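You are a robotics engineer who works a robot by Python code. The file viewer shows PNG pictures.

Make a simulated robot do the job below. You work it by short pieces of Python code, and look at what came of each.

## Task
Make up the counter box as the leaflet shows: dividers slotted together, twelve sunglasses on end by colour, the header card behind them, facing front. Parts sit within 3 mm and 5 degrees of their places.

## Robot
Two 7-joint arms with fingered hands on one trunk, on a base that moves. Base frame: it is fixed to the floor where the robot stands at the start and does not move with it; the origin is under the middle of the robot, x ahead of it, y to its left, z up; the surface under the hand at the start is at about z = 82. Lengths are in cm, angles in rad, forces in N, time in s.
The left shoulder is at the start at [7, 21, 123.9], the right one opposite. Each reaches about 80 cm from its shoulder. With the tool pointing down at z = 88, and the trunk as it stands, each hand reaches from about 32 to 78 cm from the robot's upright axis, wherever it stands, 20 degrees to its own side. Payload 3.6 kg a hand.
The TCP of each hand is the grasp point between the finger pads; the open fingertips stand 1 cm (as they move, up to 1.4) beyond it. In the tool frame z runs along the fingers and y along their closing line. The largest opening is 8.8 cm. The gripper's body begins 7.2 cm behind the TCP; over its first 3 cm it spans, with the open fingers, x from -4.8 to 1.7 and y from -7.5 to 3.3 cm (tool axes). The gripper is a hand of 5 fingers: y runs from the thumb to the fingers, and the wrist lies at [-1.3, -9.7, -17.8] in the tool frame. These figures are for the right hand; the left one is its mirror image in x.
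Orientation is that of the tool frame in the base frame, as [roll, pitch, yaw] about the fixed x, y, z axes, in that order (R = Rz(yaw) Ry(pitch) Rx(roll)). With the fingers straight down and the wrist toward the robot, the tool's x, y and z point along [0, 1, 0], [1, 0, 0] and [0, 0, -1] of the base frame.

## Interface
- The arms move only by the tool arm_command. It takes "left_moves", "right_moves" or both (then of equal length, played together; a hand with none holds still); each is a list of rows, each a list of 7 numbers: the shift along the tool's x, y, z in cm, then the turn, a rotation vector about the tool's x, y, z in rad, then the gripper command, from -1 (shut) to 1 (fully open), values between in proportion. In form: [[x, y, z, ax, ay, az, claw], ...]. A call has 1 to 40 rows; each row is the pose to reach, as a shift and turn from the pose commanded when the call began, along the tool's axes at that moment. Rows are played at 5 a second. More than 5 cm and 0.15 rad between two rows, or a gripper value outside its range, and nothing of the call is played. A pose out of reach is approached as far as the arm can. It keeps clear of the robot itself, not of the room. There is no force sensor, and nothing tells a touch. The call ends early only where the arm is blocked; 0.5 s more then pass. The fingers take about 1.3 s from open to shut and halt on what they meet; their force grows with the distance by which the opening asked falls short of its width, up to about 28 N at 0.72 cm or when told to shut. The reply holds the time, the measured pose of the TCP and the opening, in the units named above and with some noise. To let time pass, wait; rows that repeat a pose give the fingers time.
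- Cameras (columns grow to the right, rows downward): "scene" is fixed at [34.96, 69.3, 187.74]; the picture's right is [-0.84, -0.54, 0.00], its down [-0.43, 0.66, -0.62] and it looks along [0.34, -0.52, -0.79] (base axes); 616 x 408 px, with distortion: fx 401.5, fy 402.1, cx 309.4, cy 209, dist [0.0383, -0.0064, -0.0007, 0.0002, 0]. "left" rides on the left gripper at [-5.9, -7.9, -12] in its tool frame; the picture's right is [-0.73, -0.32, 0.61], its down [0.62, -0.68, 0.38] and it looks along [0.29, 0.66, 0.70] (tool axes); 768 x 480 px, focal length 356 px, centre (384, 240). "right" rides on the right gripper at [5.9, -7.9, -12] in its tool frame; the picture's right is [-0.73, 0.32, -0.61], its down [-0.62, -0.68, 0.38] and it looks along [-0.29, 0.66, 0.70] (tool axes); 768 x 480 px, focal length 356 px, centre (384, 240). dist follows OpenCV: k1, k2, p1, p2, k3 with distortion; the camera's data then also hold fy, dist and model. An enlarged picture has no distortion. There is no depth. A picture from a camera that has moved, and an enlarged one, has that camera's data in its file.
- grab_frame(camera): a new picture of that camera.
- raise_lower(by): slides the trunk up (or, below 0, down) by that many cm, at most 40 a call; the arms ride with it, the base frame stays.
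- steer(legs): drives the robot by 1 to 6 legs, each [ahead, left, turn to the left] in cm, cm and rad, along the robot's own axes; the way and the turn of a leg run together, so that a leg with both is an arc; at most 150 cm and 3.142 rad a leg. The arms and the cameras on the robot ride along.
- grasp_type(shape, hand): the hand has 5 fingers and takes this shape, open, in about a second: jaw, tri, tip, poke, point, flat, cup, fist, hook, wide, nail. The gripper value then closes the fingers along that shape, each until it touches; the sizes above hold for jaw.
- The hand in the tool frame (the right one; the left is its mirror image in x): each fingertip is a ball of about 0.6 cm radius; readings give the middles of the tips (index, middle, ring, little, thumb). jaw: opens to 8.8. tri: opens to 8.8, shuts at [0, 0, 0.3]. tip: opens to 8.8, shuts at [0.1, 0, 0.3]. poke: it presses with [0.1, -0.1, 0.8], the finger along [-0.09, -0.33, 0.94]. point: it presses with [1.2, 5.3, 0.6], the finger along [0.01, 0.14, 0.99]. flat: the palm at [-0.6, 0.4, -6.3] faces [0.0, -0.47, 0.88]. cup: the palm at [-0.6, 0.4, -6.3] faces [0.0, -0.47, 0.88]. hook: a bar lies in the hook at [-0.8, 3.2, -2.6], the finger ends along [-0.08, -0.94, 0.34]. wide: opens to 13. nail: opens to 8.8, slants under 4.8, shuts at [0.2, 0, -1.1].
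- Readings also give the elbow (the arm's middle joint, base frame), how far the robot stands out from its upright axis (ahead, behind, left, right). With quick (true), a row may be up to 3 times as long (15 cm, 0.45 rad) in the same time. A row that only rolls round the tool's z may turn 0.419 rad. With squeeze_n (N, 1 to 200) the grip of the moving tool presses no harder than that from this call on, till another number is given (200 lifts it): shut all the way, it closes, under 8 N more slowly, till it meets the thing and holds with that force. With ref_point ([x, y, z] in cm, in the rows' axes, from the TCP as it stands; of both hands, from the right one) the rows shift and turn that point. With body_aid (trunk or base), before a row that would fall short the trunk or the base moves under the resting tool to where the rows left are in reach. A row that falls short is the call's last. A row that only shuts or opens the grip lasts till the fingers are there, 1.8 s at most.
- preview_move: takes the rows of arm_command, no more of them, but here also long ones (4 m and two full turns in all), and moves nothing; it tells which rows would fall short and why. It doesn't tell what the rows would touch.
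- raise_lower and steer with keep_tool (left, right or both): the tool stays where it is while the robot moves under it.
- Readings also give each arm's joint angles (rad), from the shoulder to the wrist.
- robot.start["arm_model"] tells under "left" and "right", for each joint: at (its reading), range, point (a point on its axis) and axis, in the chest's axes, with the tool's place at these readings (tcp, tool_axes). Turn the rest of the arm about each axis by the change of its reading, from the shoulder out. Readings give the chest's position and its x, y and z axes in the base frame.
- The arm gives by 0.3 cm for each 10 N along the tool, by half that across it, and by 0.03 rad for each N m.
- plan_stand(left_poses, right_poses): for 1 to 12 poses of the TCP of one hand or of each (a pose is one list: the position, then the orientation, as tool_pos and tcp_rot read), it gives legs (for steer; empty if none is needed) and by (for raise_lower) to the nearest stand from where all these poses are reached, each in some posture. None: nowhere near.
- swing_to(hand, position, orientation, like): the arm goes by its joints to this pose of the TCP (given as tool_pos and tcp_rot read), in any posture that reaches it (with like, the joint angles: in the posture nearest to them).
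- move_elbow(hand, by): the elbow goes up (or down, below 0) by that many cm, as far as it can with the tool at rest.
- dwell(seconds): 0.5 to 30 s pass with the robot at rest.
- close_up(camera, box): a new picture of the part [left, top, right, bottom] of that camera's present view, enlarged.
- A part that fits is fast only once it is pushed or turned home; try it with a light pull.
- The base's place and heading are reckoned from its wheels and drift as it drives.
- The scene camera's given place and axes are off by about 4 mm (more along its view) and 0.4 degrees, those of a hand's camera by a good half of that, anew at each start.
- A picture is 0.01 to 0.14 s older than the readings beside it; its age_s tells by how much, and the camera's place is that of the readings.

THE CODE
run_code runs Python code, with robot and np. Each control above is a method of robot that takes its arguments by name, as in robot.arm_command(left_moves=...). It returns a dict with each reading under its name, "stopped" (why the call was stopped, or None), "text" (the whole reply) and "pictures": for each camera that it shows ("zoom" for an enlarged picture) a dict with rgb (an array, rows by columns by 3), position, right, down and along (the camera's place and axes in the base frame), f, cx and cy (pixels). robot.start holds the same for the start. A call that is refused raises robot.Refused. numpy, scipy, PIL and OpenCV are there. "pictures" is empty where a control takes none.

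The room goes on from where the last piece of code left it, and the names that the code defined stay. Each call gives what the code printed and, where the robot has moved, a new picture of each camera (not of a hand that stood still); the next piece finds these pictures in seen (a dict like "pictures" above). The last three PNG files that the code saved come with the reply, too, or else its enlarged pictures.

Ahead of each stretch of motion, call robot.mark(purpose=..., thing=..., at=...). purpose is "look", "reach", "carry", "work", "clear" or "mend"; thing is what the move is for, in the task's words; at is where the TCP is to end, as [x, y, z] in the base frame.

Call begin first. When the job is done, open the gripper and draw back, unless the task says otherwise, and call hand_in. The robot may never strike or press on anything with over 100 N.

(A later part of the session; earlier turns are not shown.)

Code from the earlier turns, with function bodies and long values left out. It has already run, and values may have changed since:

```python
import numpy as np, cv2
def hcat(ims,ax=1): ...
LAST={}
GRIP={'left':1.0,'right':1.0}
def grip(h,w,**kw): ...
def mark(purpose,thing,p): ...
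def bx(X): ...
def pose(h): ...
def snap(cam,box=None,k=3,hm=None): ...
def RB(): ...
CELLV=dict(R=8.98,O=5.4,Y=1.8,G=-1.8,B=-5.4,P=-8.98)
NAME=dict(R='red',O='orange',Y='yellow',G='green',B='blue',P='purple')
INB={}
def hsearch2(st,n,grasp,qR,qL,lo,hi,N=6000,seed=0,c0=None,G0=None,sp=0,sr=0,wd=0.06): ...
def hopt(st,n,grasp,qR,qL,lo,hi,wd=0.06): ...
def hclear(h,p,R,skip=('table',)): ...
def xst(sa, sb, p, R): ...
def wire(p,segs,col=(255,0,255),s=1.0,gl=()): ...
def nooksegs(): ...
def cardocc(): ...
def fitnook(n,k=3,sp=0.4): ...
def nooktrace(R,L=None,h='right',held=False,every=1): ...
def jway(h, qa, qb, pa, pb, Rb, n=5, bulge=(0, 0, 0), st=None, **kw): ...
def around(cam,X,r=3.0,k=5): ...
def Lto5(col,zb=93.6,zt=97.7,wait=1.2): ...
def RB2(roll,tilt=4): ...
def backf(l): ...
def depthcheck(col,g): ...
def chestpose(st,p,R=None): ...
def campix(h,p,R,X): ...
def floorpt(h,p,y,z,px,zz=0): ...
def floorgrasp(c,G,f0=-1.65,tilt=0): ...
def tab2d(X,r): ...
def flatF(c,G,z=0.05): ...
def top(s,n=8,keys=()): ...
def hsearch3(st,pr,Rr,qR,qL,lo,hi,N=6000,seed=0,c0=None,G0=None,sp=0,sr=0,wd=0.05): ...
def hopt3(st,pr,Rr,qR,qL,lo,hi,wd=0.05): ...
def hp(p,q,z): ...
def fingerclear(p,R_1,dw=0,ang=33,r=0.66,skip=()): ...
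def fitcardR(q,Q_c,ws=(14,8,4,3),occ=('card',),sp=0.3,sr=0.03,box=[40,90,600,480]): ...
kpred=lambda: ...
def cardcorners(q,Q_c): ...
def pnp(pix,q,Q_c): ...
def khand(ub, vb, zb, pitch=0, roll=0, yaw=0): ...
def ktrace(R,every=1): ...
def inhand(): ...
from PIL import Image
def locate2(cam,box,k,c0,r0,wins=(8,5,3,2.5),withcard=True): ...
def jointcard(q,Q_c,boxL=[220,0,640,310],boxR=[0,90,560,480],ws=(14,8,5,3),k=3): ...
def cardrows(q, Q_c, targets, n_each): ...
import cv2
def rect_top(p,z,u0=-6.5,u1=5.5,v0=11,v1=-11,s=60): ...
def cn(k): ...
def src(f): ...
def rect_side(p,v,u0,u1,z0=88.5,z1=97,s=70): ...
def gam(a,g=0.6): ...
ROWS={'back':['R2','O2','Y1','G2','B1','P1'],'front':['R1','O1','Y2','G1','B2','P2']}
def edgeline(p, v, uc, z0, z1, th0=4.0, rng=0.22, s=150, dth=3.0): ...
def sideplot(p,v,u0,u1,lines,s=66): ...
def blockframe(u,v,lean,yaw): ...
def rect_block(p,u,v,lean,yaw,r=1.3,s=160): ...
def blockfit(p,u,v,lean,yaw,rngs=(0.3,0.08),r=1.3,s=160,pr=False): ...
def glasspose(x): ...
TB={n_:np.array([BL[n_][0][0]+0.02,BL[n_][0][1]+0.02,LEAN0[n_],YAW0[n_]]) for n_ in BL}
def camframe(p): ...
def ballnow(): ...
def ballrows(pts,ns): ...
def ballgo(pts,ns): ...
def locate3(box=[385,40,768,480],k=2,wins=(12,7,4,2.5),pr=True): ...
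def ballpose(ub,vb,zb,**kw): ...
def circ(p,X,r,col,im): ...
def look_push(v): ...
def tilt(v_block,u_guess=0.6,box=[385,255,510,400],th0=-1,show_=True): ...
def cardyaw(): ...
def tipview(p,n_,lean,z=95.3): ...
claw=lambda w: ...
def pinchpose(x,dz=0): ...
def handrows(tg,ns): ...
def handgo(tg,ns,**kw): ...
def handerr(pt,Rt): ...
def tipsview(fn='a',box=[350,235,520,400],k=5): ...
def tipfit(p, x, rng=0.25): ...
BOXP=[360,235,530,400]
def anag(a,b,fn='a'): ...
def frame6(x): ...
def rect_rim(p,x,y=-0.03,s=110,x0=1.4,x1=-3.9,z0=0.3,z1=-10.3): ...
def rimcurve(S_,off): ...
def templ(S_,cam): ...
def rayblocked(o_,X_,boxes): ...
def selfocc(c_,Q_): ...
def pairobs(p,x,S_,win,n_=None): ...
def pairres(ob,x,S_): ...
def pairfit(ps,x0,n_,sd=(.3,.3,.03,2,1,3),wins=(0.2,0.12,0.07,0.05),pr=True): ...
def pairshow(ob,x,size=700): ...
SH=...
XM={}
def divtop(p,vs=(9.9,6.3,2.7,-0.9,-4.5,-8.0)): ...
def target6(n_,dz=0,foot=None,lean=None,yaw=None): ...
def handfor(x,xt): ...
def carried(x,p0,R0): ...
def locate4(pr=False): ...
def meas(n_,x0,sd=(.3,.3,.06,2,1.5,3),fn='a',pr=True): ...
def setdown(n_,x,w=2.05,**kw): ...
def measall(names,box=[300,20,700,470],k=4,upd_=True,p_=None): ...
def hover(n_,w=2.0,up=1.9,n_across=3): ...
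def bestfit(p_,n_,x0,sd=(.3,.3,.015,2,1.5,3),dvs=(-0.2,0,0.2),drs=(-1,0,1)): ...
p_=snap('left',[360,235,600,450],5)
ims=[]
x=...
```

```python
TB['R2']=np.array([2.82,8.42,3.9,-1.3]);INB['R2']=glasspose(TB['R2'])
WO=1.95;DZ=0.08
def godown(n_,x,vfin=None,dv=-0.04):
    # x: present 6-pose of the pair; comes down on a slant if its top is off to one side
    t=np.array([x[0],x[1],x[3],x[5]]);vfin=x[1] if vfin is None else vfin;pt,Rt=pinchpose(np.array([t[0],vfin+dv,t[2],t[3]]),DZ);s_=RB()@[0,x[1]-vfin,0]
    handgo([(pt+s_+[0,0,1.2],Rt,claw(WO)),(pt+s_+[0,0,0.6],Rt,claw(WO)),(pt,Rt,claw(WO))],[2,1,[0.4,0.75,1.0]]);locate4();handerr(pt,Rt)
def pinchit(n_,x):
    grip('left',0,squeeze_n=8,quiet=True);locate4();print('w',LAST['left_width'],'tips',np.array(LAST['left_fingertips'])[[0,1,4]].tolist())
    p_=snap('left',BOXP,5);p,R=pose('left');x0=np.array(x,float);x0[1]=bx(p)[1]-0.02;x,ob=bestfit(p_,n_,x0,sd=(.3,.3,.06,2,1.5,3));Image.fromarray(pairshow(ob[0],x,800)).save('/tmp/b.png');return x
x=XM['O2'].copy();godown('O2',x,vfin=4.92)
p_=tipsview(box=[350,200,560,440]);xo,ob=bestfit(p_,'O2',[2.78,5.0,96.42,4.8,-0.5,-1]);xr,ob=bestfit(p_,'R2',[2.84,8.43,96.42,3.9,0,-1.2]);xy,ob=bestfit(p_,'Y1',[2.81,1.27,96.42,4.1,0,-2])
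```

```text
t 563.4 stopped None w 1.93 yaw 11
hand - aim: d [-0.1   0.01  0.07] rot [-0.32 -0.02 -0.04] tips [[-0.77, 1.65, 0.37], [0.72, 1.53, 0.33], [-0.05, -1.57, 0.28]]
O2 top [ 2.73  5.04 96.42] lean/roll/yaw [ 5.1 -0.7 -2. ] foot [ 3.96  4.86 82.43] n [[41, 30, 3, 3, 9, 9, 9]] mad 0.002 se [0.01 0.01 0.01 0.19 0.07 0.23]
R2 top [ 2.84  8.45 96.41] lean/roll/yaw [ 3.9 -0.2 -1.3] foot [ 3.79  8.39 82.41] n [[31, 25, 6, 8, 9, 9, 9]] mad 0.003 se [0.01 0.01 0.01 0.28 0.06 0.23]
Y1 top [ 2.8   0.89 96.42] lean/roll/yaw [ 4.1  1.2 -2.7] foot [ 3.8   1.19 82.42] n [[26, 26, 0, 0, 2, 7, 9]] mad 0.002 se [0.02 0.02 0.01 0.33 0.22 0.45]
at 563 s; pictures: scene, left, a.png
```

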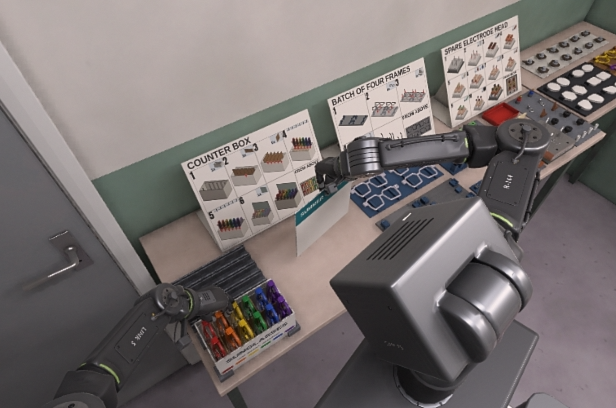

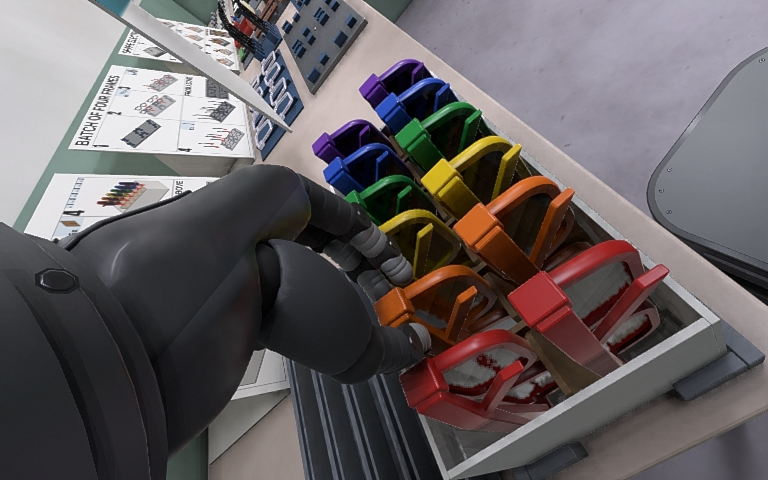

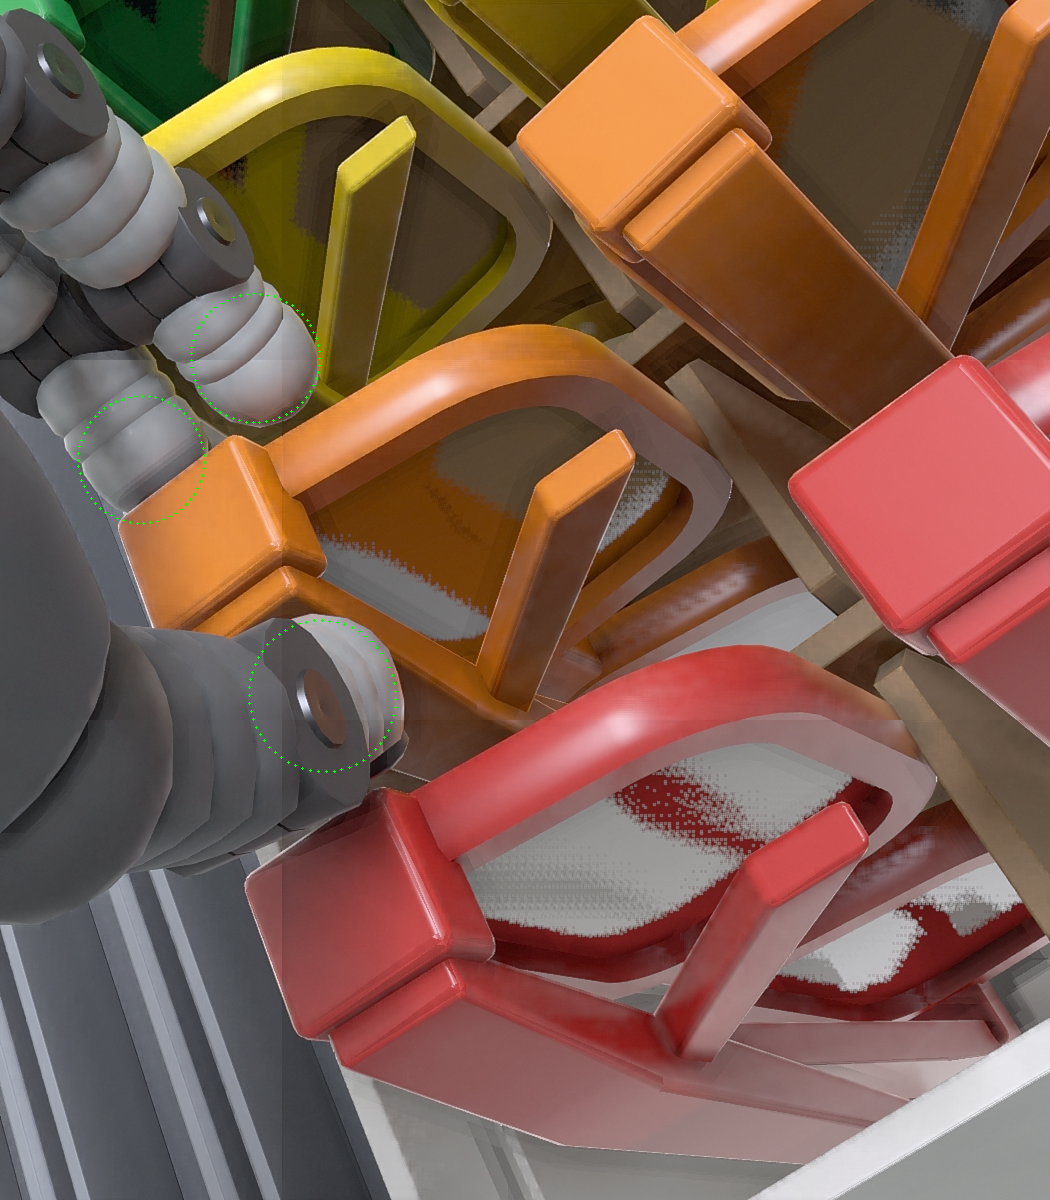

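```python
p2=snap('scene',[195,292,245,342],16);im=gam(p2['rgb'],0.7).copy();pp,RR=pose('left')
for t in np.array(LAST['left_fingertips'])[[0,1,4]]: circ(p2,pp+RR@t,0.6,(0,255,0),im)
Image.fromarray(im).save('/tmp/a.png')
pSn=snap('scene',[185,262,308,385],6);x,a0,_=blockfit(pSn,2.8,1.0,4.1,-2,rngs=(0.3,0.06));print(x.round(2))
Image.fromarray(gam(rect_top(pSn,96.42,u0=-3,u1=6,v0=11,v1=-4,s=100),.7)).save('/tmp/b.png')
```

```text
[ 2.45  0.86  4.1  -0.35]
at 563 s; pictures: a.png, b.png
```

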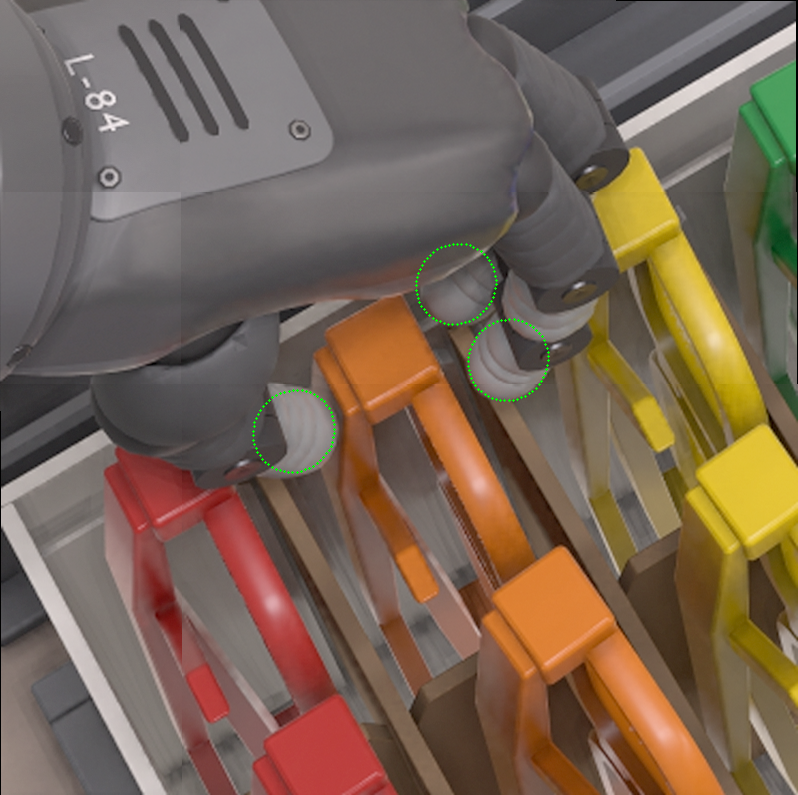

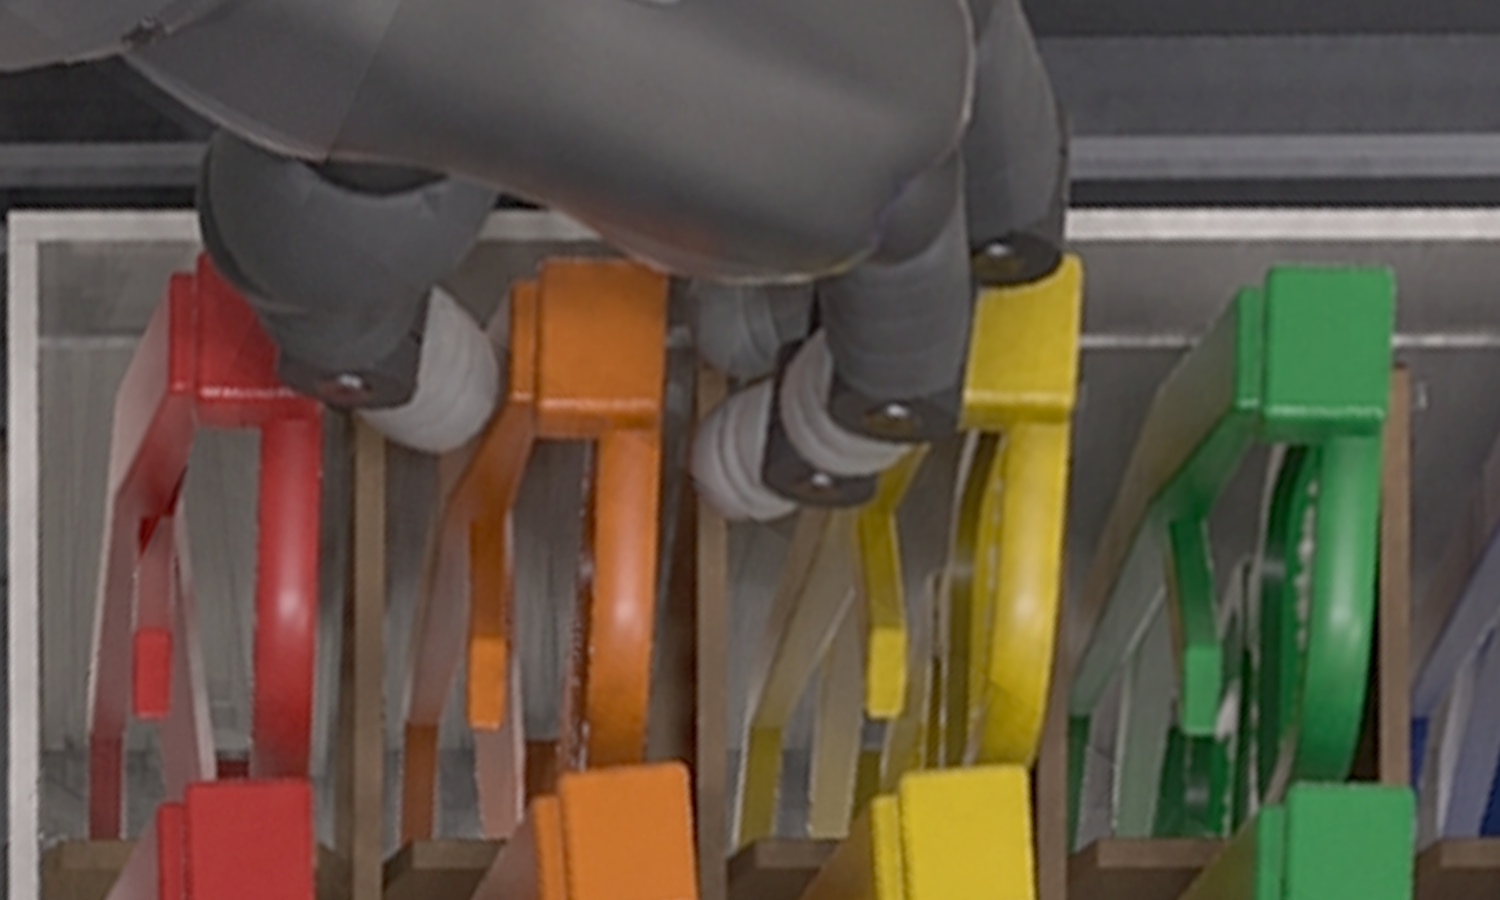

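```python
def target6(n_,dz=0,foot=None,lean=None,yaw=None):
    back=n_ in ROWS['back'];foot=(3.64 if back else -1.74) if foot is None else foot;lean=(3.0 if back else 2.4) if lean is None else lean;yaw=(0.9 if back else 0.3) if yaw is None else yaw
    return np.array([foot-14.04*np.sin(np.radians(lean)),CELLV[n_[0]]-0.54+(0.0 if back else 0.03),96.42+dz,lean,0,yaw])
def liftit(n_,x):
    xt=target6(n_,0.2);pt,Rt=handfor(x,xt);p0,R0=pose('left')
    handgo([(p0+[0,0,0.2],R0,-1),(pt,Rt,-1)],[1,3]);locate4();xp=carried(x,p0,R0);print('aim',xt.round(2));return meas(n_,xp)
x=pinchit('O2',xo)
p_=snap('left',[350,150,560,440],5);xy,ob=bestfit(p_,'Y1',[2.81,1.2,96.42,4.1,0,-2])
assert abs(x[4])<2 and abs(x[5])<6
x=liftit('O2',x)
```

```text
w 1.24 tips [[-0.69, 1.12, 0.4], [0.87, 1.12, 0.33], [0.01, -1.38, 0.26]]
O2 top [ 2.77  5.   96.41] lean/roll/yaw [ 5.3  0.1 -1.1] foot [ 4.07  5.01 82.43] n [[41, 31, 3, 3, 8, 9, 9]] mad 0.001 se [0.02 0.03 0.03 0.22 0.09 0.24]
Y1 top [ 2.8   1.29 96.42] lean/roll/yaw [ 4.1 -0.3 -1.7] foot [ 3.81  1.22 82.41] n [[24, 25, 0, 0, 6, 4, 9]] mad 0.002 se [0.02 0.03 0.01 0.3  0.22 0.53]
t 566.3 stopped None w 1.24 yaw 7
aim [ 2.91  4.86 96.62  3.    0.    0.9 ]
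O2 top [ 2.92  4.83 96.57] lean/roll/yaw [ 3.3 -0.2  0.5] foot [ 3.73  4.78 82.56] n [[43, 31, 11, 10, 8, 9, 9]] mad 0.001 se [0.02 0.02 0.03 0.22 0.08 0.22]
at 566 s; pictures: scene, left, b.png, a.png
```

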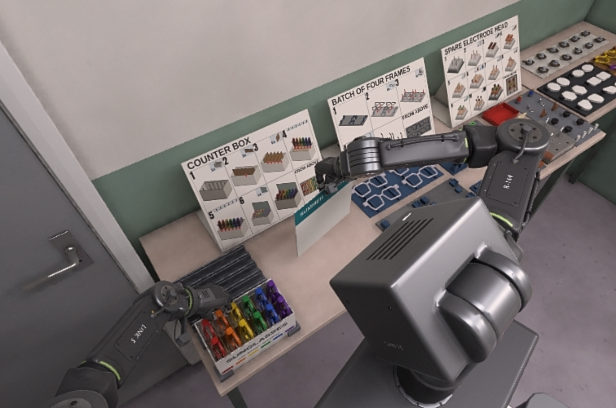

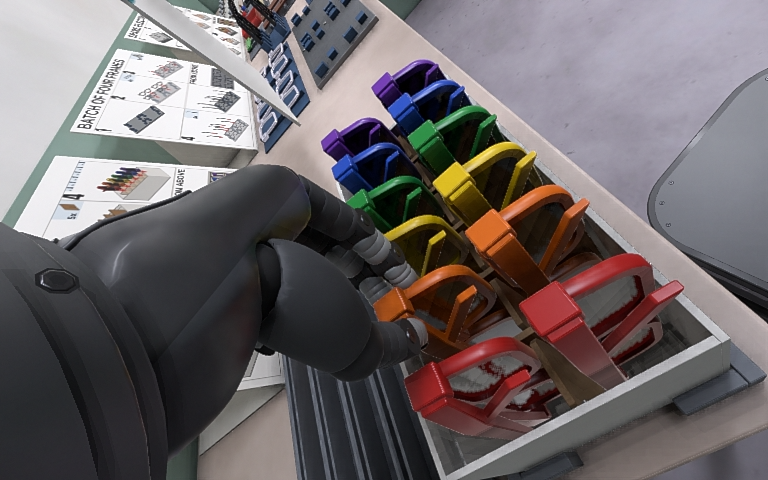

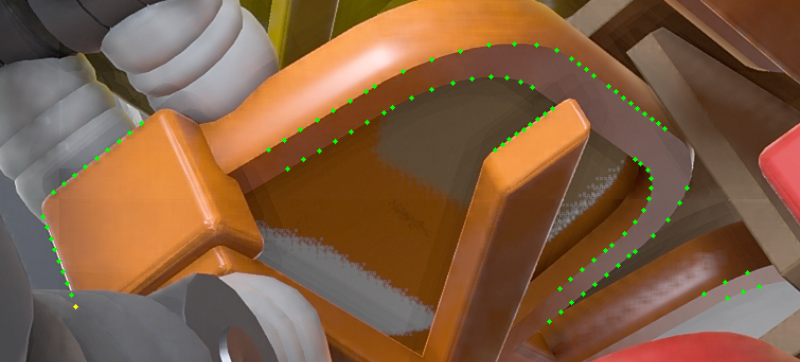

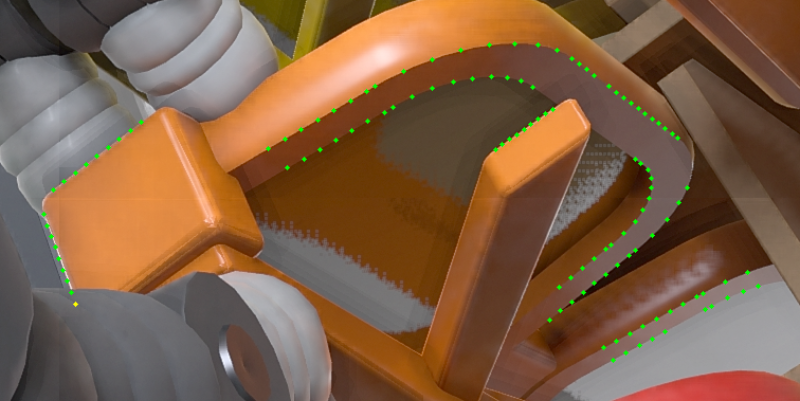

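```python
def rise_to(n_next=None,to=None,n_across=3,label=True):
    p0,R0=pose('left');cl=claw(WO);S_=lambda dv,dz:p0+RB()@[0,dv,dz]
    tg=[(S_(0.12,0.1),R0,GRIP['left']),(S_(0.16,0.95),R0,GRIP['left']),(S_(0.1,2.1),R0,GRIP['left'])];ns=[1,5,2]
    if n_next:
        pt,Rt=pinchpose(TB[n_next],1.9+DZ);tg+=[(pt+[0,0,0.3],Rt,GRIP['left']),(pt,Rt,GRIP['left'])];ns+=[n_across,1]
        mark('mend','%s %s sunglasses (leaning or turned to about 5 degrees or more)'%('back' if n_next in ROWS['back'] else 'front',NAME[n_next[0]]),pinchpose(TB[n_next])[0])
    handgo(tg,ns);locate4()
    if n_next: handerr(pt,Rt)
def survey(names,box=[330,120,680,470],k=5):
    p_=snap('left',box,k)
    for n_ in names:
        t=TB[n_];x,ob=bestfit(p_,n_,[t[0]+.02,t[1]+.02,96.42,t[2],0,t[3]],dvs=(-0.15,0,0.15,0.35),drs=(-1.2,0));XM[n_]=x;TB[n_]=np.array([x[0]-0.02,x[1]-0.02,x[3],x[5]]);INB[n_]=glasspose(TB[n_])
    return p_
x=setdown('O2',x,w=WO-0.05)
rise_to('Y1');p_=survey(['R2','O2','Y1','G2'])
```

```text
t 567.1 stopped None w 1.23 yaw 7
set down: O2 top [ 2.86  4.85 96.47] lean/roll/yaw [3.9 0.2 0.6] foot [ 3.82  4.9  82.46] n [[41, 30, 11, 4, 8, 9, 9]] mad 0.001 se [0.02 0.02 0.03 0.22 0.08 0.22]
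let go  : O2 top [ 2.76  4.8  96.41] lean/roll/yaw [ 5.3 -0.   0.7] foot [ 4.06  4.79 82.43] n [[37, 28, 11, 8, 9, 9, 9]] mad 0.002 se [0.01 0.02 0.02 0.19 0.06 0.21]
w 1.83 ('right tips', [[0.77, 0.32, 0.38], [-0.62, 0.48, 0.24], [0.03, -0.7, 0.25]], 'yaw 7')
t 571.6 stopped None w 1.85 yaw 7
hand - aim: d [ 0.07 -0.03 -0.04] rot [0.25 0.22 0.15] tips [[-0.73, 1.61, 0.36], [0.7, 1.65, 0.42], [0.03, -1.65, 0.28]]
R2 top [ 2.84  8.43 96.42] lean/roll/yaw [ 3.9 -0.3 -1.8] foot [ 3.8   8.36 82.41] n [[42, 47, 11, 13, 0, 8, 5]] mad 0.004 se [0.04 0.01 0.01 0.59 0.06 0.14]
O2 top [ 2.75  4.79 96.42] lean/roll/yaw [ 5.9 -1.   0.2] foot [ 4.19  4.55 82.45] n [[29, 26, 0, 4, 9, 9, 9]] mad 0.006 se [0.01 0.01 0.01 0.26 0.13 0.25]
Y1 top [ 2.8   1.25 96.42] lean/roll/yaw [ 4.2 -0.3 -2.1] foot [ 3.83  1.18 82.41] n [[36, 26, 10, 2, 7, 9, 9]] mad 0.003 se [0.01 0.01 0.01 0.23 0.07 0.21]
G2 top [ 2.65 -2.24 96.42] lean/roll/yaw [ 6.1 -0.2 -2.1] foot [ 4.15 -2.29 82.46] n [[22, 21, 0, 0, 6, 6, 9]] mad 0.006 se [0.02 0.02 0.01 0.28 0.39 0.43]
at 572 s; pictures: scene, left, a.png
```

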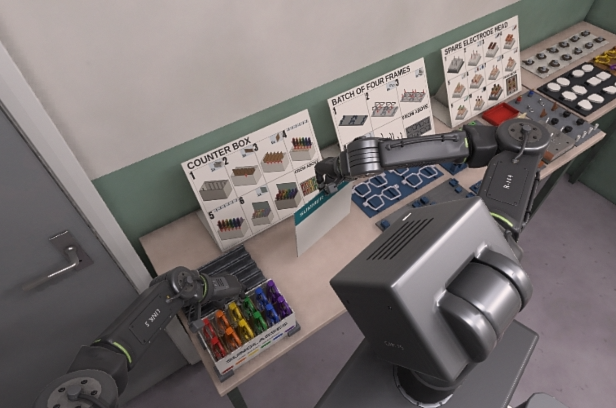

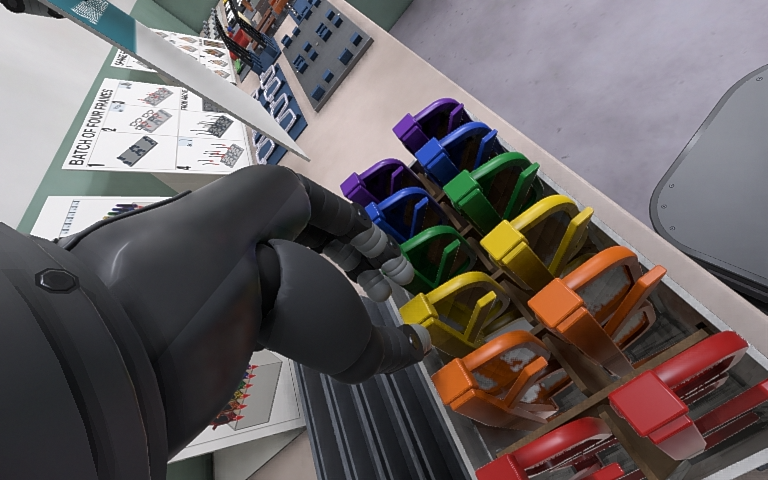

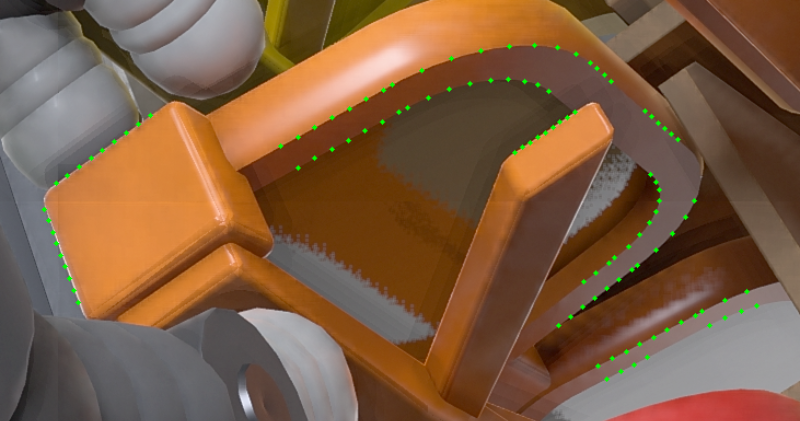

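```python
TB['O2']=np.array([2.74,4.78,5.3,0.5]);INB['O2']=glasspose(TB['O2']);XM['O2']=np.array([2.76,4.80,96.42,5.3,0,0.5])
def across(n_,n=3):
    pt,Rt=pinchpose(TB[n_],1.9+DZ);p0,R0=pose('left')
    mark('mend','%s %s sunglasses (leaning or turned to about 5 degrees or more)'%('back' if n_ in ROWS['back'] else 'front',NAME[n_[0]]),pinchpose(TB[n_])[0])
    handgo([(pt,Rt,GRIP['left'])],[[0.15,0.45,0.75,0.93,1.0]]);locate4();handerr(pt,Rt)
def target6(n_,dz=0,foot=None,lean=None,yaw=None):
    back=n_ in ROWS['back'];foot=(3.64 if back else -1.74) if foot is None else foot;lean=(2.6 if back else 2.0) if lean is None else lean;yaw=(0.6 if back else 0.0) if yaw is None else yaw
    return np.array([foot-14.04*np.sin(np.radians(lean)),CELLV[n_[0]]-0.54+(0.0 if back else 0.03),96.42+dz,lean,0,yaw])
def footof(x): c_,Q_=frame6(x);return bx(c_+Q_@[0,0,-14.04])
def lowerit(n_,x,dz=-0.1,**kw):
    xt=target6(n_,dz,**kw);pt,Rt=handfor(x,xt);p0,R0=pose('left');up=np.array([0,0,max(0.0,x[2]-xt[2])])
    handgo([(pt+0.9*up,Rt,-1),(pt,Rt,-1)],[1,2]);locate4();xp=carried(x,p0,R0);print('carried z %.2f; set down:'%xp[2],end=' ');return meas(n_,xp),xp[2]
def openit(n_,x):
    grip('left',WO-0.05,quiet=True);locate4();x=x.copy();x[2]=96.42;print('let go  :',end=' ');x=meas(n_,x,sd=(.3,.3,.02,2,1.5,3))
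    XM[n_]=x;TB[n_]=np.array([x[0]-0.02,x[1]-0.02,x[3],x[5]]);INB[n_]=glasspose(TB[n_]);print('total %.1f deg'%np.linalg.norm(x[3:]),'w',LAST['left_width'],cardyaw()[2]);return x
WO=1.9
across('O2');godown('O2',XM['O2'],dv=0.0)
x=pinchit('O2',XM['O2'])
assert abs(x[4])<2 and abs(x[5])<6
x=liftit('O2',x)
```

```text
t 573.3 stopped None w 1.85 yaw 7
hand - aim: d [-0.02  0.05 -0.06] rot [-0.19 -0.11 -0.32] tips [[-0.73, 1.61, 0.36], [0.7, 1.65, 0.42], [0.03, -1.65, 0.28]]
t 575.0 stopped None w 1.85 yaw 7
hand - aim: d [0.06 0.02 0.04] rot [-0.13 -0.06  0.2 ] tips [[-0.73, 1.61, 0.36], [0.7, 1.65, 0.42], [0.03, -1.65, 0.28]]
w 0.98 tips [[-0.72, 0.96, 0.41], [0.76, 1.11, 0.34], [0.03, -1.35, 0.23]]
O2 top [ 2.78  4.97 96.38] lean/roll/yaw [ 5.4 -0.6 -2.6] foot [ 4.11  4.81 82.41] n [[41, 31, 4, 5, 8, 9, 9]] mad 0.001 se [0.02 0.02 0.03 0.23 0.09 0.23]
t 577.7 stopped None w 0.96 yaw 7
aim [ 3.    4.86 96.62  2.6   0.    0.6 ]
O2 top [ 2.9   4.86 96.6 ] lean/roll/yaw [4.2 0.4 0.3] foot [ 3.92  4.95 82.6 ] n [[43, 29, 11, 12, 8, 9, 9]] mad 0.001 se [0.02 0.02 0.03 0.22 0.08 0.21]
at 578 s; pictures: scene, left, b.png, a.png
```

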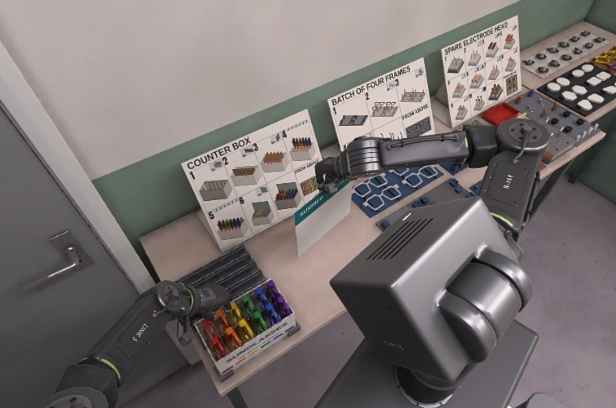

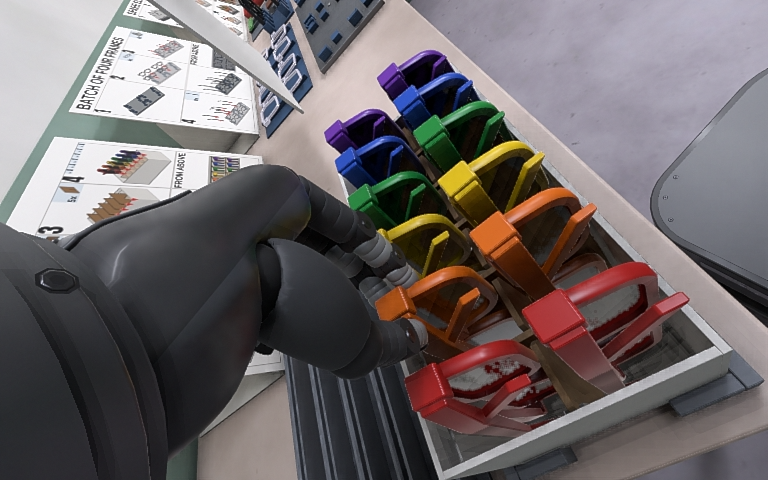

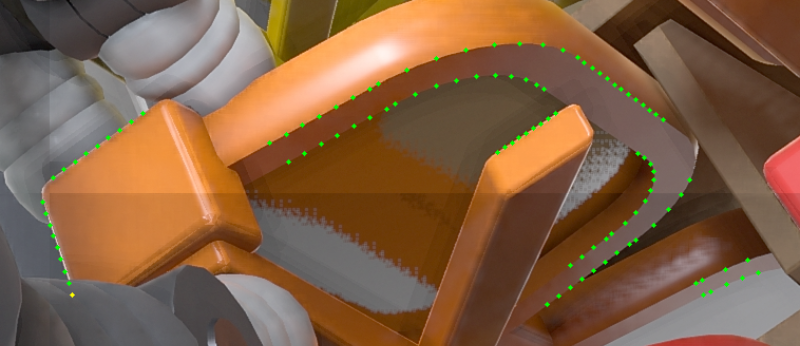

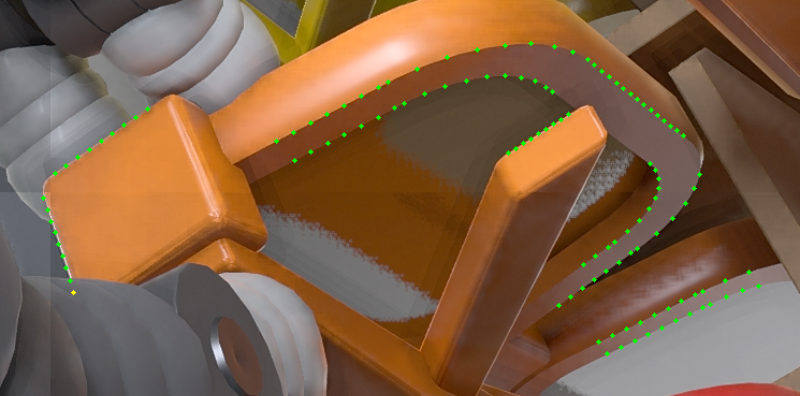

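```python
x,zc=lowerit('O2',x,dz=-0.08,foot=3.56,lean=2.3)
```

```text
t 578.6 stopped None w 0.96 yaw 7
carried z 96.38; set down: O2 top [ 3.    4.82 96.38] lean/roll/yaw [ 2.4 -0.2  0.7] foot [ 3.58  4.77 82.35] n [[42, 29, 11, 12, 8, 9, 9]] mad 0.001 se [0.02 0.02 0.03 0.22 0.08 0.21]
at 579 s; pictures: scene, a.png
```

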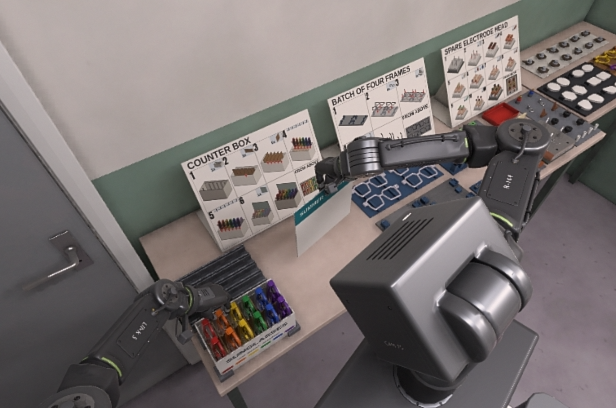

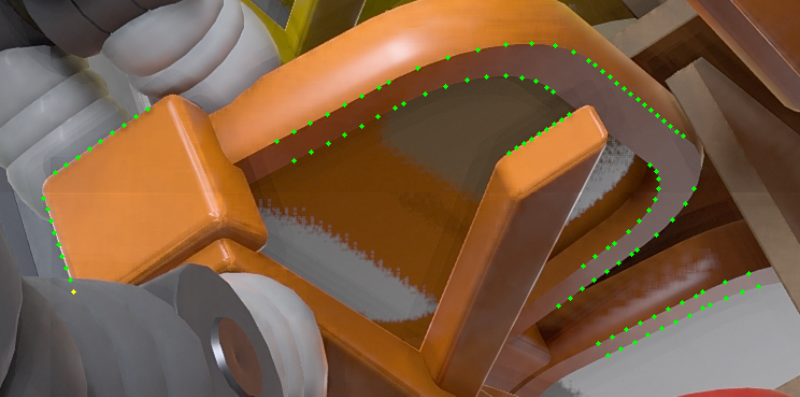

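```python
def openit(n_,x):
    p0,R0=pose('left');d=max(0,x[2]-96.32)
    if d>0.02: handgo([(p0-[0,0,d],R0,-1)],[1])
    grip('left',WO,quiet=True);locate4();x=x.copy();x[2]=96.42;print('let go  :',end=' ');p_=snap('left',BOXP,5);x,ob=bestfit(p_,n_,x+[-0.1,0,0,0.6,0,0],dvs=(-0.1,0.1),drs=(-0.7,0.3));Image.fromarray(pairshow(ob[0],x,800)).save('/tmp/a.png')
    XM[n_]=x;TB[n_]=np.array([x[0]-0.02,x[1]-0.02,x[3],x[5]]);INB[n_]=glasspose(TB[n_]);print('total %.1f deg'%np.linalg.norm(x[3:]),'w',LAST['left_width'],cardyaw()[2]);return x
x=openit('O2',x)
```

```text
t 578.8 stopped None w 0.96 yaw 7
let go  : O2 top [ 2.96  4.79 96.42] lean/roll/yaw [ 2.6 -0.1  0.2] foot [ 3.6   4.78 82.39] n [[42, 29, 11, 12, 9, 9, 9]] mad 0.002 se [0.01 0.01 0.01 0.19 0.06 0.2 ]
total 2.6 deg w 1.83 yaw 7
at 581 s; pictures: scene, left, a.png
```

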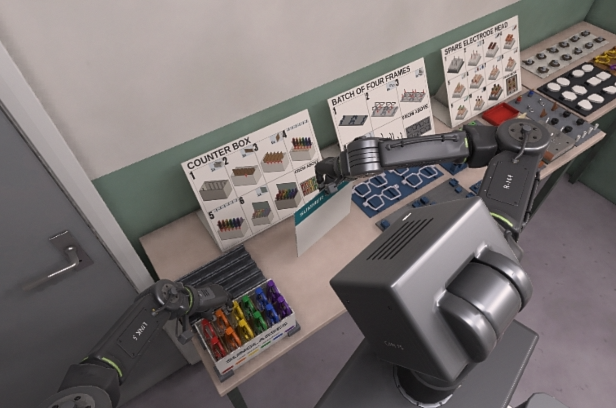

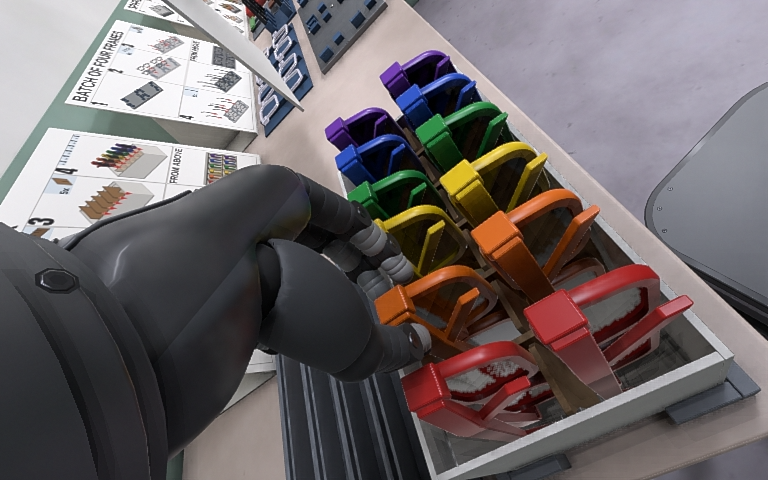

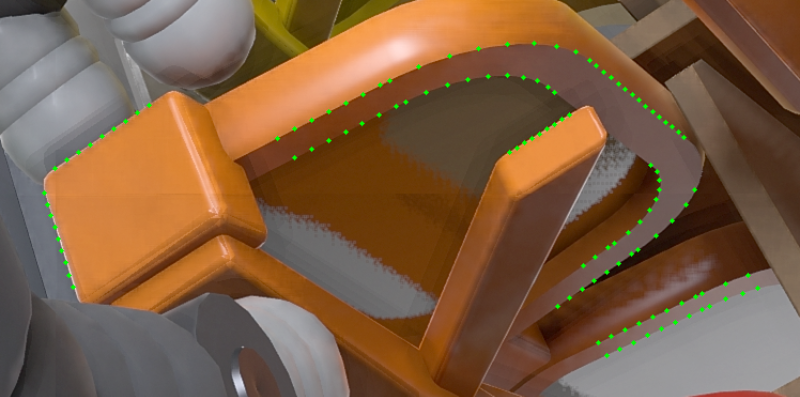

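```python
rise_to('G2',n_across=4);p_=survey(['O2','Y1','G2','B1'])
```

```text
t 583.6 stopped None w 1.83 yaw 7
hand - aim: d [ 0.06  0.04 -0.06] rot [0.36 0.15 0.04] tips [[-0.75, 1.58, 0.25], [0.67, 1.52, 0.28], [-0.04, -1.62, 0.32]]
O2 top [ 2.98  4.79 96.42] lean/roll/yaw [ 2.4 -0.1  0.1] foot [ 3.57  4.75 82.39] n [[43, 45, 10, 11, 0, 9, 9]] mad 0.004 se [0.04 0.01 0.01 0.62 0.05 0.16]
Y1 top [ 2.77  1.24 96.42] lean/roll/yaw [ 4.7 -0.3 -2.2] foot [ 3.92  1.16 82.42] n [[30, 27, 2, 6, 9, 9, 9]] mad 0.005 se [0.01 0.01 0.01 0.27 0.09 0.24]
G2 top [ 2.66 -2.23 96.41] lean/roll/yaw [ 6.  -0.4 -1.7] foot [ 4.12 -2.33 82.45] n [[36, 26, 11, 3, 7, 9, 9]] mad 0.003 se [0.02 0.01 0.01 0.25 0.07 0.26]
B1 top [ 2.7  -5.96 96.42] lean/roll/yaw [ 5.5 -0.4 -1.6] foot [ 4.04 -6.05 82.44] n [[24, 25, 0, 0, 4, 7, 9]] mad 0.002 se [0.02 0.02 0.01 0.24 0.21 0.38]
at 584 s; pictures: scene, left, 2459_zoom.png, 2460_zoom.png, 2461_zoom.png
```

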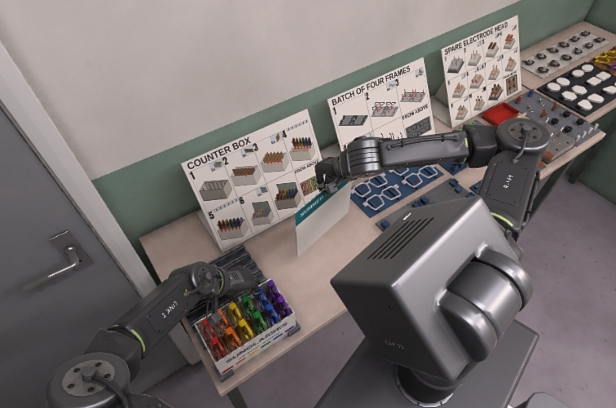

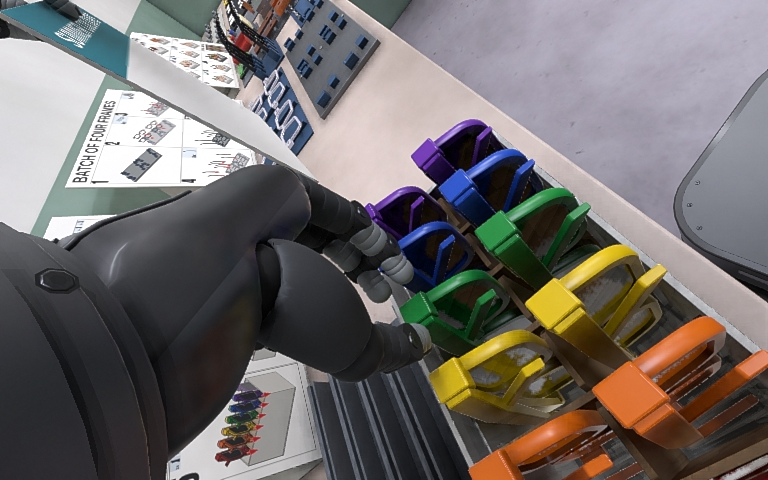

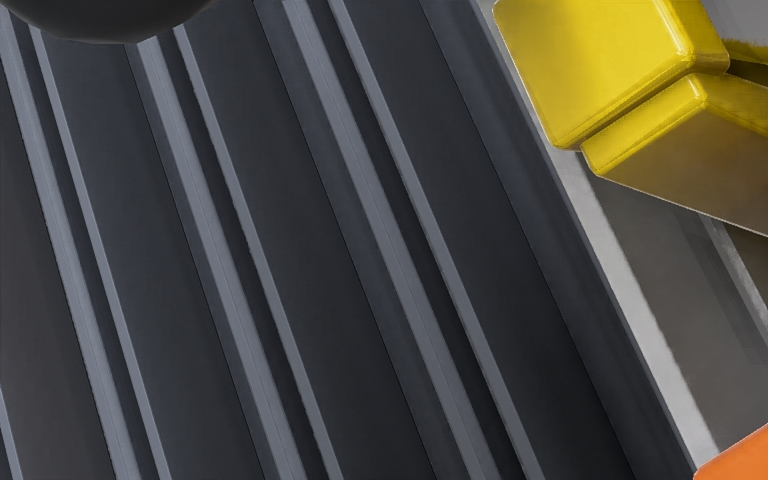

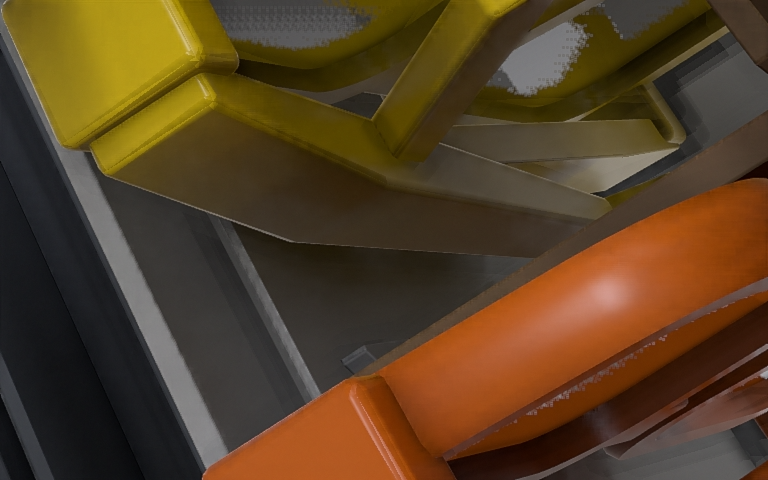

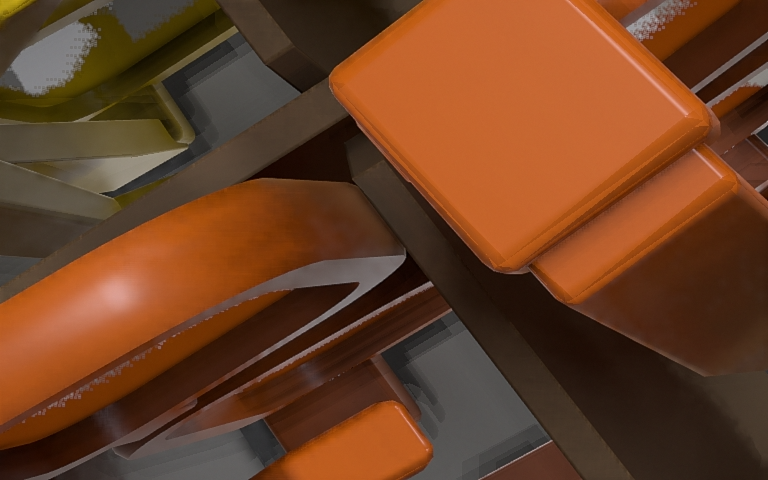

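```python
def footview(p_,names,fn='a'):
    ims=[]
    for n_ in names:
        t=TB[n_];u0=2.2 if n_ in ROWS['back'] else -3.2;a=gam(rect_top(p_,82.45,u0=u0,u1=u0+2.4,v0=t[1]+1.6,v1=t[1]-1.2,s=200),.55).copy()
        for u in np.arange(np.ceil(u0*2)/2,u0+2.4,0.5): a[int((u0+2.4-u)*200),::6]=[0,255,255];cv2.putText(a,'%.1f'%u,(2,int((u0+2.4-u)*200)-3),0,0.5,(0,255,255))
        f=footof(XM[n_]);cv2.line(a,(int((t[1]+1.6-f[1]-.64)*200),int((u0+2.4-f[0]+.715)*200)),(int((t[1]+1.6-f[1]+.64)*200),int((u0+2.4-f[0]+.715)*200)),(255,0,255),1);ims.append(a)
    Image.fromarray(np.hstack(ims)).save(f'/tmp/{fn}.png')
pf=snap('left',[480,330,680,480],6);footview(pf,['O2','Y1']);print(bx(camframe(pf)[0]))
pr0=snap('right',[0,0,768,480],1);Image.fromarray(pr0['rgb']).save('/tmp/b.png')
```

```text
[ -4.28   6.16 109.47]
at 584 s; pictures: a.png, b.png
```

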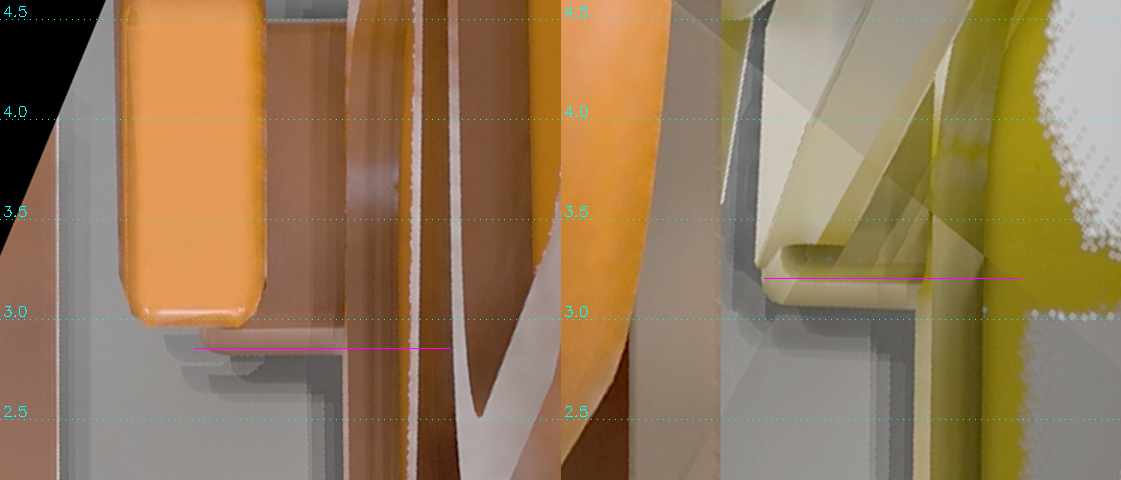

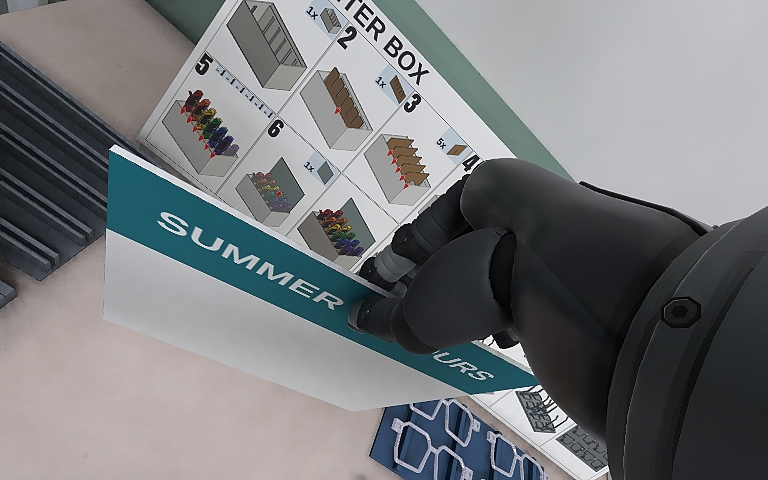

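```python
TB['Y1']=np.array([2.78,1.23,4.1,-2.1]);INB['Y1']=glasspose(TB['Y1'])
def godown(n_,x,vfin=None,dv=0.0,du=-0.12):
    t=np.array([x[0],x[1],x[3],x[5]]);vfin=x[1] if vfin is None else vfin;pt,Rt=pinchpose(np.array([t[0]+du,vfin+dv,t[2],t[3]]),DZ-0.04);s_=RB()@[0,x[1]-vfin,0]
    handgo([(pt+s_+[0,0,1.2],Rt,claw(WO)),(pt+s_+[0,0,0.6],Rt,claw(WO)),(pt,Rt,claw(WO))],[2,1,[0.4,0.75,1.0]]);locate4();handerr(pt,Rt)
def target6(n_,dz=0,foot=None,lean=None,yaw=None):
    back=n_ in ROWS['back'];foot=(3.66 if back else -1.72) if foot is None else foot;lean=(2.7 if back else 2.1) if lean is None else lean;yaw=(0.5 if back else 0.0) if yaw is None else yaw
    return np.array([foot-14.04*np.sin(np.radians(lean)),CELLV[n_[0]]-0.54+(0.02 if back else 0.05),96.42+dz,lean,0,yaw])
godown('G2',XM['G2'],vfin=-2.28)
x=pinchit('G2',XM['G2'])
assert abs(x[4])<2 and abs(x[5])<6
x=liftit('G2',x)
```

```text
t 585.2 stopped None w 1.83 yaw 7
hand - aim: d [-0.02 -0.02  0.06] rot [-0.19 -0.08 -0.33] tips [[-0.75, 1.58, 0.25], [0.67, 1.52, 0.28], [-0.04, -1.62, 0.32]]
w 0.97 tips [[-0.8, 1.28, 0.34], [0.82, 1.27, 0.43], [-0.04, -1.12, 0.29]]
G2 top [ 2.69 -2.35 96.32] lean/roll/yaw [ 5.9  0.  -1.4] foot [ 4.13 -2.34 82.35] n [[39, 31, 3, 3, 9, 9, 9]] mad 0.002 se [0.02 0.03 0.03 0.24 0.09 0.28]
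t 588.1 stopped None w 0.97 yaw 12
aim [ 3.   -2.32 96.62  2.7   0.    0.5 ]
G2 top [ 3.02 -2.34 96.57] lean/roll/yaw [ 3.5 -0.2  0.8] foot [ 3.88 -2.4  82.56] n [[44, 31, 11, 3, 7, 9, 9]] mad 0.002 se [0.02 0.03 0.03 0.21 0.09 0.25]
at 588 s; pictures: scene, left, b.png, a.png
```

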